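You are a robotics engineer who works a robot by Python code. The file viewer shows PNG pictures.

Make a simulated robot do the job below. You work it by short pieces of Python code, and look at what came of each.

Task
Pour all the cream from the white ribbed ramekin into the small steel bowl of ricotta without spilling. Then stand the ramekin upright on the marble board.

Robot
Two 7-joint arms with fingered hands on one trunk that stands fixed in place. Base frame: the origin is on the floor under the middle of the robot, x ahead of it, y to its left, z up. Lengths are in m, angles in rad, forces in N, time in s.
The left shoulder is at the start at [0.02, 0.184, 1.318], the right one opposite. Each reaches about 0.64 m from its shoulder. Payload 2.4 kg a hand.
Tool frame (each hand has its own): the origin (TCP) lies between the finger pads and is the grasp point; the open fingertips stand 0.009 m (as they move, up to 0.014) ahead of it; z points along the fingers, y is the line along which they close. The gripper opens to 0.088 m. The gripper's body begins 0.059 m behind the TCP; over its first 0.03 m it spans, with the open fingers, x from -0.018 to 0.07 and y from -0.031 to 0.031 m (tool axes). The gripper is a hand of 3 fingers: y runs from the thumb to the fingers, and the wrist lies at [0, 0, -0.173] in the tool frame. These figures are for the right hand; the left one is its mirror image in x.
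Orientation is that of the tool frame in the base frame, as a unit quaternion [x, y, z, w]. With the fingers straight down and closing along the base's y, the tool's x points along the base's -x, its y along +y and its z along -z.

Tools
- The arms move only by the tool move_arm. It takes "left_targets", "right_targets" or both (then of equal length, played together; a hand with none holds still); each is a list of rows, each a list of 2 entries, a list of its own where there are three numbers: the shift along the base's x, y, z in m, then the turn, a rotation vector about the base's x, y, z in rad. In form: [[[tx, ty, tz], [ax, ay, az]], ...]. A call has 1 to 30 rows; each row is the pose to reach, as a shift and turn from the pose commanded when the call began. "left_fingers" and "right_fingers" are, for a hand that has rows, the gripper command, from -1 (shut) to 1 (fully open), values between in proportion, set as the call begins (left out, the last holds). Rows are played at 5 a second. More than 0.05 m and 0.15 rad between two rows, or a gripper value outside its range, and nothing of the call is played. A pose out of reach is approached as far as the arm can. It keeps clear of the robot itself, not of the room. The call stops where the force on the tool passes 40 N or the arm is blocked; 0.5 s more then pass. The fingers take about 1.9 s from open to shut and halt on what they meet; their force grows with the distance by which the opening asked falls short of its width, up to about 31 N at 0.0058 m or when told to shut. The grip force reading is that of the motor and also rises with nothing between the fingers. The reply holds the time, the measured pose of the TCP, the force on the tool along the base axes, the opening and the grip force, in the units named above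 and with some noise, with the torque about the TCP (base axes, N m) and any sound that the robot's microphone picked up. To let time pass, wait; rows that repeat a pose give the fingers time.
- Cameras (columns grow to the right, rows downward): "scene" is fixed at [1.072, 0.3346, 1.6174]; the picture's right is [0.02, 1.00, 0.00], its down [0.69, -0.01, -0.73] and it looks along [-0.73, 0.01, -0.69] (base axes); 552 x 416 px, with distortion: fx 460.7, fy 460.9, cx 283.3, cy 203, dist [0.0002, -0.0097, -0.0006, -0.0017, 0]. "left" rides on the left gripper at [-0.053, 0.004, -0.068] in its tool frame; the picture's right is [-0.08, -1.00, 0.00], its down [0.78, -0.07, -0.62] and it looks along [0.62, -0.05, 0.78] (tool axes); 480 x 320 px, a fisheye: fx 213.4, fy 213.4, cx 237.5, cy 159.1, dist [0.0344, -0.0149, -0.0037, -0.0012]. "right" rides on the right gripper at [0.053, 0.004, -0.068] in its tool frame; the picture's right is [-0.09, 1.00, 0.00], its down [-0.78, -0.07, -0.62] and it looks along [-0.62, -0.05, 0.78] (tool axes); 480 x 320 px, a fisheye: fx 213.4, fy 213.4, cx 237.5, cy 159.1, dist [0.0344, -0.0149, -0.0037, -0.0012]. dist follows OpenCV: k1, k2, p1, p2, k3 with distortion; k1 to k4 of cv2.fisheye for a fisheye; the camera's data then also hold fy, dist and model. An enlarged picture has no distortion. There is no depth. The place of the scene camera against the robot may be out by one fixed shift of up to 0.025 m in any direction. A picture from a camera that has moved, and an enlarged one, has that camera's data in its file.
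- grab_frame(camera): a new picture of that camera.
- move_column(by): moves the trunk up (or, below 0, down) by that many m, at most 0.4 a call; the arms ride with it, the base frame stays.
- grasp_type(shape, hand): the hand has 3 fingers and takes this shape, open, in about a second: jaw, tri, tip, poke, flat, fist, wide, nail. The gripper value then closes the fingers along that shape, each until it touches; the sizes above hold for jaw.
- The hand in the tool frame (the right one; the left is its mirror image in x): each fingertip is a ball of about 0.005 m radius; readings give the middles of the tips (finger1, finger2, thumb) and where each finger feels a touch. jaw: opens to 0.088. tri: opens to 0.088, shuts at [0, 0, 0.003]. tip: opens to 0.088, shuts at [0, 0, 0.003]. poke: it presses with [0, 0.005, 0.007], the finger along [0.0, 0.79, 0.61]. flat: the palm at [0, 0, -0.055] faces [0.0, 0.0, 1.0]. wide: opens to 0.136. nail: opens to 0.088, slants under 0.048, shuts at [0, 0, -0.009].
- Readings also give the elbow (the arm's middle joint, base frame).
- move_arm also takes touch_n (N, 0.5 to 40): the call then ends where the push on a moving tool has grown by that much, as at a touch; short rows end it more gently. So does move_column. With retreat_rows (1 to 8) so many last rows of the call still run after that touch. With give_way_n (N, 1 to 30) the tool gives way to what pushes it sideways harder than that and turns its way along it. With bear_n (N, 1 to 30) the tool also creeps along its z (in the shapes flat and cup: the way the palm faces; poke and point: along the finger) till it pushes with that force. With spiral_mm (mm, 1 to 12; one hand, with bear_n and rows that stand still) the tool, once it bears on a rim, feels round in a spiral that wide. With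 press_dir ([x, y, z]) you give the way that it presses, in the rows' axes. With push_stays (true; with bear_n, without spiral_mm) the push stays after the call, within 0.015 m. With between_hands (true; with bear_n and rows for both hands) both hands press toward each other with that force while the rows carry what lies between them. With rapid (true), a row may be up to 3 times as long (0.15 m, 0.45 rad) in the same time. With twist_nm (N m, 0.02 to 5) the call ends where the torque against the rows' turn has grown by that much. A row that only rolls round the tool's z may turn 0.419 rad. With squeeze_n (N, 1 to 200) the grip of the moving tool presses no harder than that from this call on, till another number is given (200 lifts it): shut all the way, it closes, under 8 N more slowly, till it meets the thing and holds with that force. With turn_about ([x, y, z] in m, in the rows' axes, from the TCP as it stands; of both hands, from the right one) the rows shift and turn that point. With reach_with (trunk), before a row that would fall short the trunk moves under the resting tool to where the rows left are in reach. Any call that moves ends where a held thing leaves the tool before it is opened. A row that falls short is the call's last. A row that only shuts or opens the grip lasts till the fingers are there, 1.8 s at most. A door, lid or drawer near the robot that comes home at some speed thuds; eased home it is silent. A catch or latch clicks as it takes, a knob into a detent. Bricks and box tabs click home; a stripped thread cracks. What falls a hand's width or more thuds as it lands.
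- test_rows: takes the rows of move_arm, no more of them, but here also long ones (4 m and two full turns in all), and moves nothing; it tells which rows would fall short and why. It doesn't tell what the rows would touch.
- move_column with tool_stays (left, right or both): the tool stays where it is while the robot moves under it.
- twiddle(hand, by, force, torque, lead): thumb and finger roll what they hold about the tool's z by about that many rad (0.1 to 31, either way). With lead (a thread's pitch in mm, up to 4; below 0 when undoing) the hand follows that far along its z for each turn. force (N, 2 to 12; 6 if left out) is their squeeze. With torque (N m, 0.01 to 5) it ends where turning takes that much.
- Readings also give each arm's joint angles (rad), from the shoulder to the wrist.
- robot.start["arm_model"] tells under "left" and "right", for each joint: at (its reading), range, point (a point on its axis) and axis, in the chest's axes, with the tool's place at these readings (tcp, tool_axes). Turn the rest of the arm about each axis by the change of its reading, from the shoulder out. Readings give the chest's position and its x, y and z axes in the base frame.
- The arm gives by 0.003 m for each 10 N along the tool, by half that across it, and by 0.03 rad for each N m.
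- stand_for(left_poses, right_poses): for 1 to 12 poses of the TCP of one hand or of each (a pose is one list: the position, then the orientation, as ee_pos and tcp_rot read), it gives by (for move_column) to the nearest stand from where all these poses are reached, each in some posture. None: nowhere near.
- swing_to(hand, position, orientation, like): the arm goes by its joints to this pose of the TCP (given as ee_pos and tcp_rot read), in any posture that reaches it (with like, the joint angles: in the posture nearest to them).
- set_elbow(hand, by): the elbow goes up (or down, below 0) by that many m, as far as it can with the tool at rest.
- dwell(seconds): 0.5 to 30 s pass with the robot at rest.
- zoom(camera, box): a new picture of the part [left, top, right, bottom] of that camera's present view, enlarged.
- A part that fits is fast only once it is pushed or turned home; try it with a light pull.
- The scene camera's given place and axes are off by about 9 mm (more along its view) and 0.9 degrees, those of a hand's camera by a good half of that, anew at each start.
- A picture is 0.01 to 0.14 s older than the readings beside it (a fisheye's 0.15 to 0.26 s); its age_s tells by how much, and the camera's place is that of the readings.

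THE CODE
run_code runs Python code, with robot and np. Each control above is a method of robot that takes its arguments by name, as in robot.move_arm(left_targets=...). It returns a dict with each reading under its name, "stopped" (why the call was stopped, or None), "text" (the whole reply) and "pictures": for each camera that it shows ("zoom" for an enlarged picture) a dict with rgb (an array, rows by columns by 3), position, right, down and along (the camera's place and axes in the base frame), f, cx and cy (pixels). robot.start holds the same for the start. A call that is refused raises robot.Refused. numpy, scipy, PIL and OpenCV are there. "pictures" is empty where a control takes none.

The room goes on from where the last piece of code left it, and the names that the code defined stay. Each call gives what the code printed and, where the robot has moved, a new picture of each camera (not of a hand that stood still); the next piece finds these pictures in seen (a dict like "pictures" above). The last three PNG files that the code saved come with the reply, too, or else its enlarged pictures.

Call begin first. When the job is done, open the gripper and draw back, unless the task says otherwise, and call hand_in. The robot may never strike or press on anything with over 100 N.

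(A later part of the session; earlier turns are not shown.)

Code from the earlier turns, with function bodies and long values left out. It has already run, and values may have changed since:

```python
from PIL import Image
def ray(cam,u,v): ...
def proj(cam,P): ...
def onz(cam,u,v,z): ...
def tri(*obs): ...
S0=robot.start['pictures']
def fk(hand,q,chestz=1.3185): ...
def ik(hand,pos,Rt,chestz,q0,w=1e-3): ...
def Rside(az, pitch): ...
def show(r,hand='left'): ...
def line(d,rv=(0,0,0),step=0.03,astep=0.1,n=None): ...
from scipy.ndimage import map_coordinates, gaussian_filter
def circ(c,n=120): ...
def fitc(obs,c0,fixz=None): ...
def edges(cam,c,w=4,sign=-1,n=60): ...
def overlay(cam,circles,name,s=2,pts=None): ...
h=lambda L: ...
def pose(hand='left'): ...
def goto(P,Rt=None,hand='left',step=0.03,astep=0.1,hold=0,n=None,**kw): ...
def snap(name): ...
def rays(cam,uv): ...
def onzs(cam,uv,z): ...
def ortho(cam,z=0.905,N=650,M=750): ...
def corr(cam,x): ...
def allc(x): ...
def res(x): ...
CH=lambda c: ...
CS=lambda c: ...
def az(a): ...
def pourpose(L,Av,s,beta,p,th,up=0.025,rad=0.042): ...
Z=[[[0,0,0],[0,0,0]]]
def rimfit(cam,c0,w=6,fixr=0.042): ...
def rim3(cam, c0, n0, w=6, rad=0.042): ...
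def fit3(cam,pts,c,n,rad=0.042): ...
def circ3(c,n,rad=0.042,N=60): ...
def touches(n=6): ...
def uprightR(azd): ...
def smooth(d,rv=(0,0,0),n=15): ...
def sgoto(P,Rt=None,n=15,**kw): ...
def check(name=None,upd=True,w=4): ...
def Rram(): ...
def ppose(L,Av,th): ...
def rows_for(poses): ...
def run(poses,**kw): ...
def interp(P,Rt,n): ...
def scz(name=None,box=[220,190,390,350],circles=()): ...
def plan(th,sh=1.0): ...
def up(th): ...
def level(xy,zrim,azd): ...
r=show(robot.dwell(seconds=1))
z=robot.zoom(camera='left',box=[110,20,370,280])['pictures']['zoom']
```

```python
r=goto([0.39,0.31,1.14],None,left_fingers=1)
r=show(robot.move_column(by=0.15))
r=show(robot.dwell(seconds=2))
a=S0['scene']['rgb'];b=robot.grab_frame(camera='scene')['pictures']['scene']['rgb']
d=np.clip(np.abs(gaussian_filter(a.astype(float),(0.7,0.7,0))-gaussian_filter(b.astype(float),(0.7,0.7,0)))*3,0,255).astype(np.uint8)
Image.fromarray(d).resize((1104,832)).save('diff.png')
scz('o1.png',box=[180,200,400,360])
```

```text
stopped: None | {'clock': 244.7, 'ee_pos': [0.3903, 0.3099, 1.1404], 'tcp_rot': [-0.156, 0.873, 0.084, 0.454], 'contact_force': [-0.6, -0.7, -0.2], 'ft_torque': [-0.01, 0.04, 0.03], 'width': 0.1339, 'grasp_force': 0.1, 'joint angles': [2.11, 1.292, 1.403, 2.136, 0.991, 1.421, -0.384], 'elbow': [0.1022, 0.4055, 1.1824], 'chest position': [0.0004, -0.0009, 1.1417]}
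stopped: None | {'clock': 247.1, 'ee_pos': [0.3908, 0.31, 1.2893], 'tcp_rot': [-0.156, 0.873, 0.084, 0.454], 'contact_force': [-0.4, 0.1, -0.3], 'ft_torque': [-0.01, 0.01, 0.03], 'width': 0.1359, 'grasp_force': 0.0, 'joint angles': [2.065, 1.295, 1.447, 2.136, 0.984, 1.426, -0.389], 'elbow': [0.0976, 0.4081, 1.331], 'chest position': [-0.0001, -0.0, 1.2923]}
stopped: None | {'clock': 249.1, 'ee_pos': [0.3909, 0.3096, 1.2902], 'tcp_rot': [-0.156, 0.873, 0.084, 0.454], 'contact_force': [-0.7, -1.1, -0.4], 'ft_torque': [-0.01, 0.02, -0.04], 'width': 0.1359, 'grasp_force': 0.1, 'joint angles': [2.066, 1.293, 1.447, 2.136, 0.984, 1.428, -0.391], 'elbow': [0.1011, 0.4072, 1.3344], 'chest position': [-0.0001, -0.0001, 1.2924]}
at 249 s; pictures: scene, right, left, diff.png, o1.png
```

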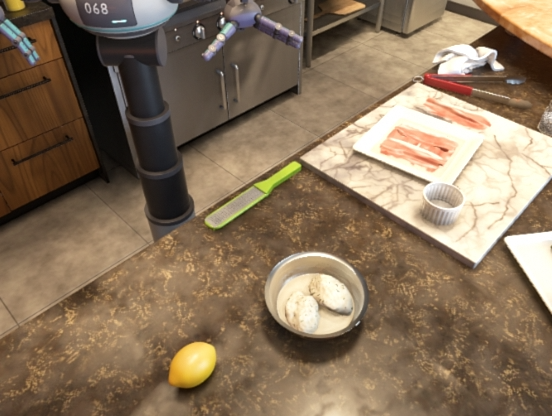

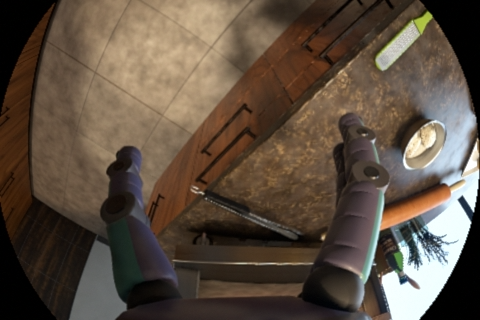

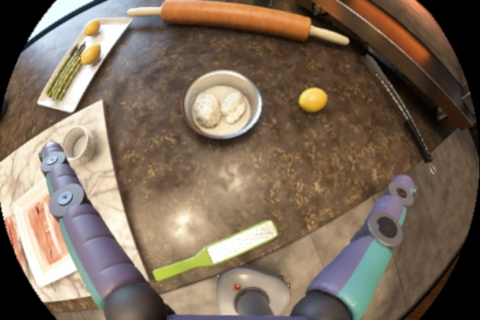

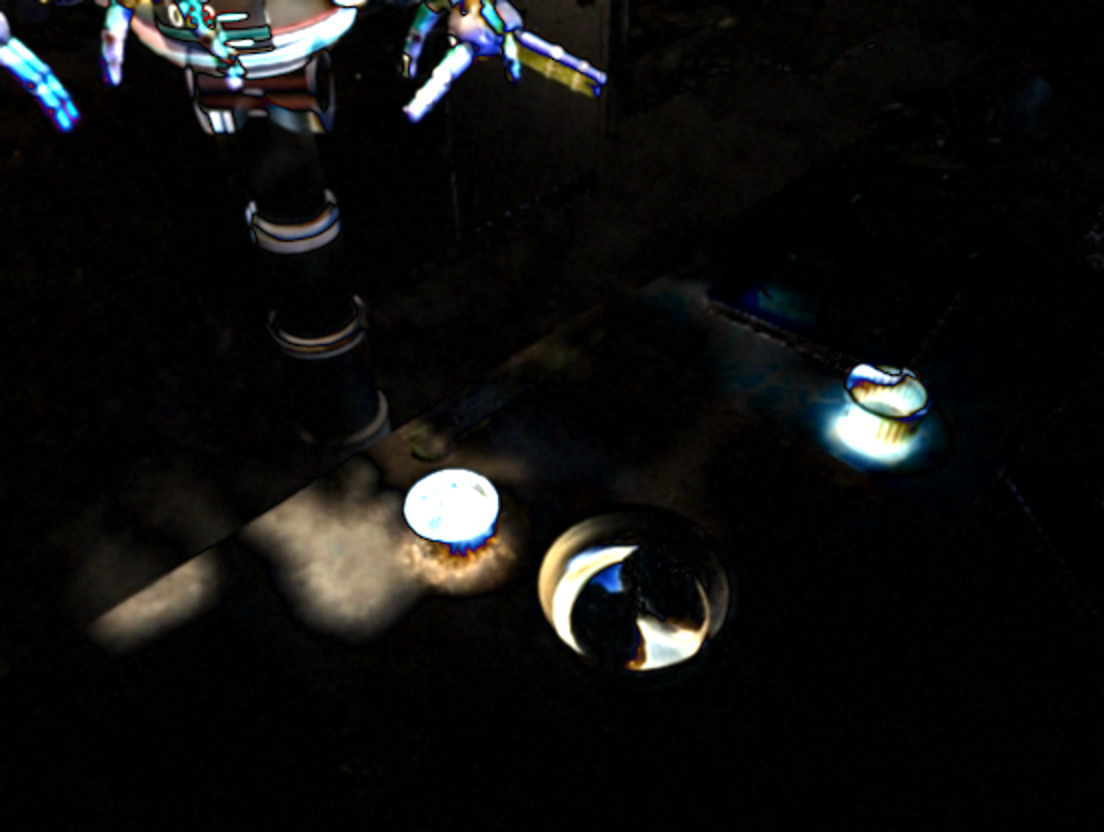

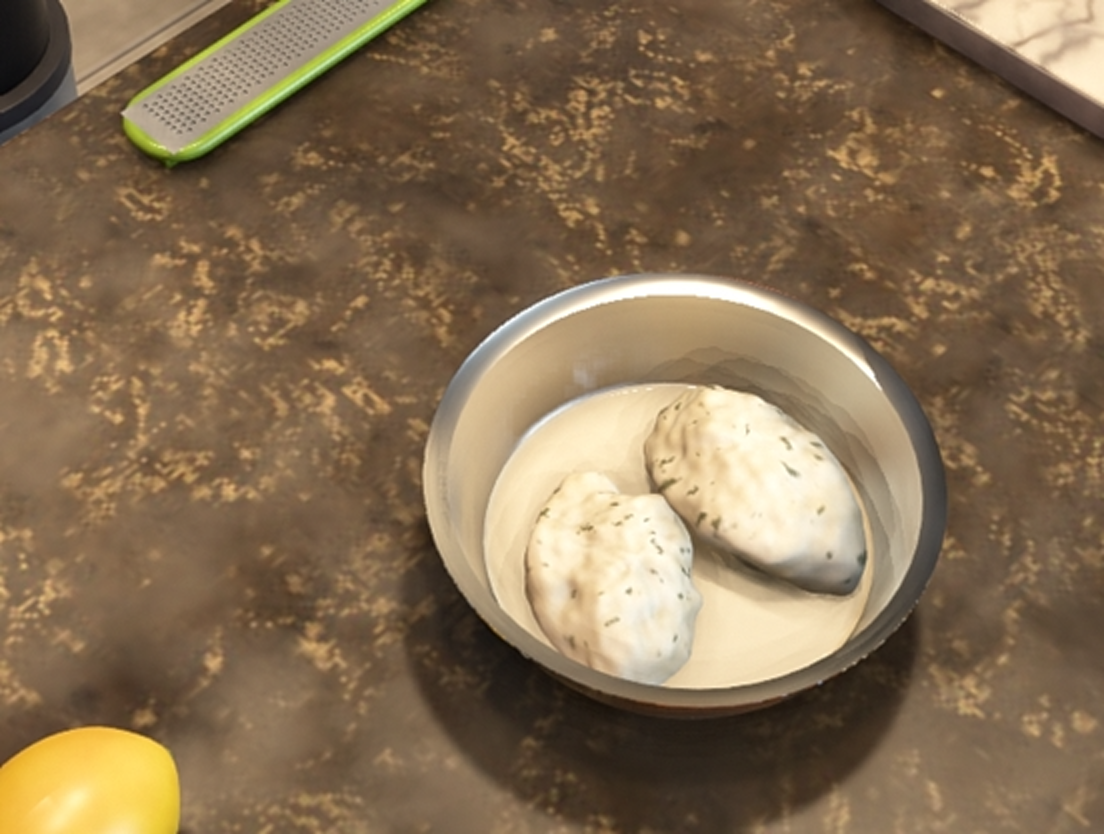

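Request:
hand_in()

```text
Handed in.
```

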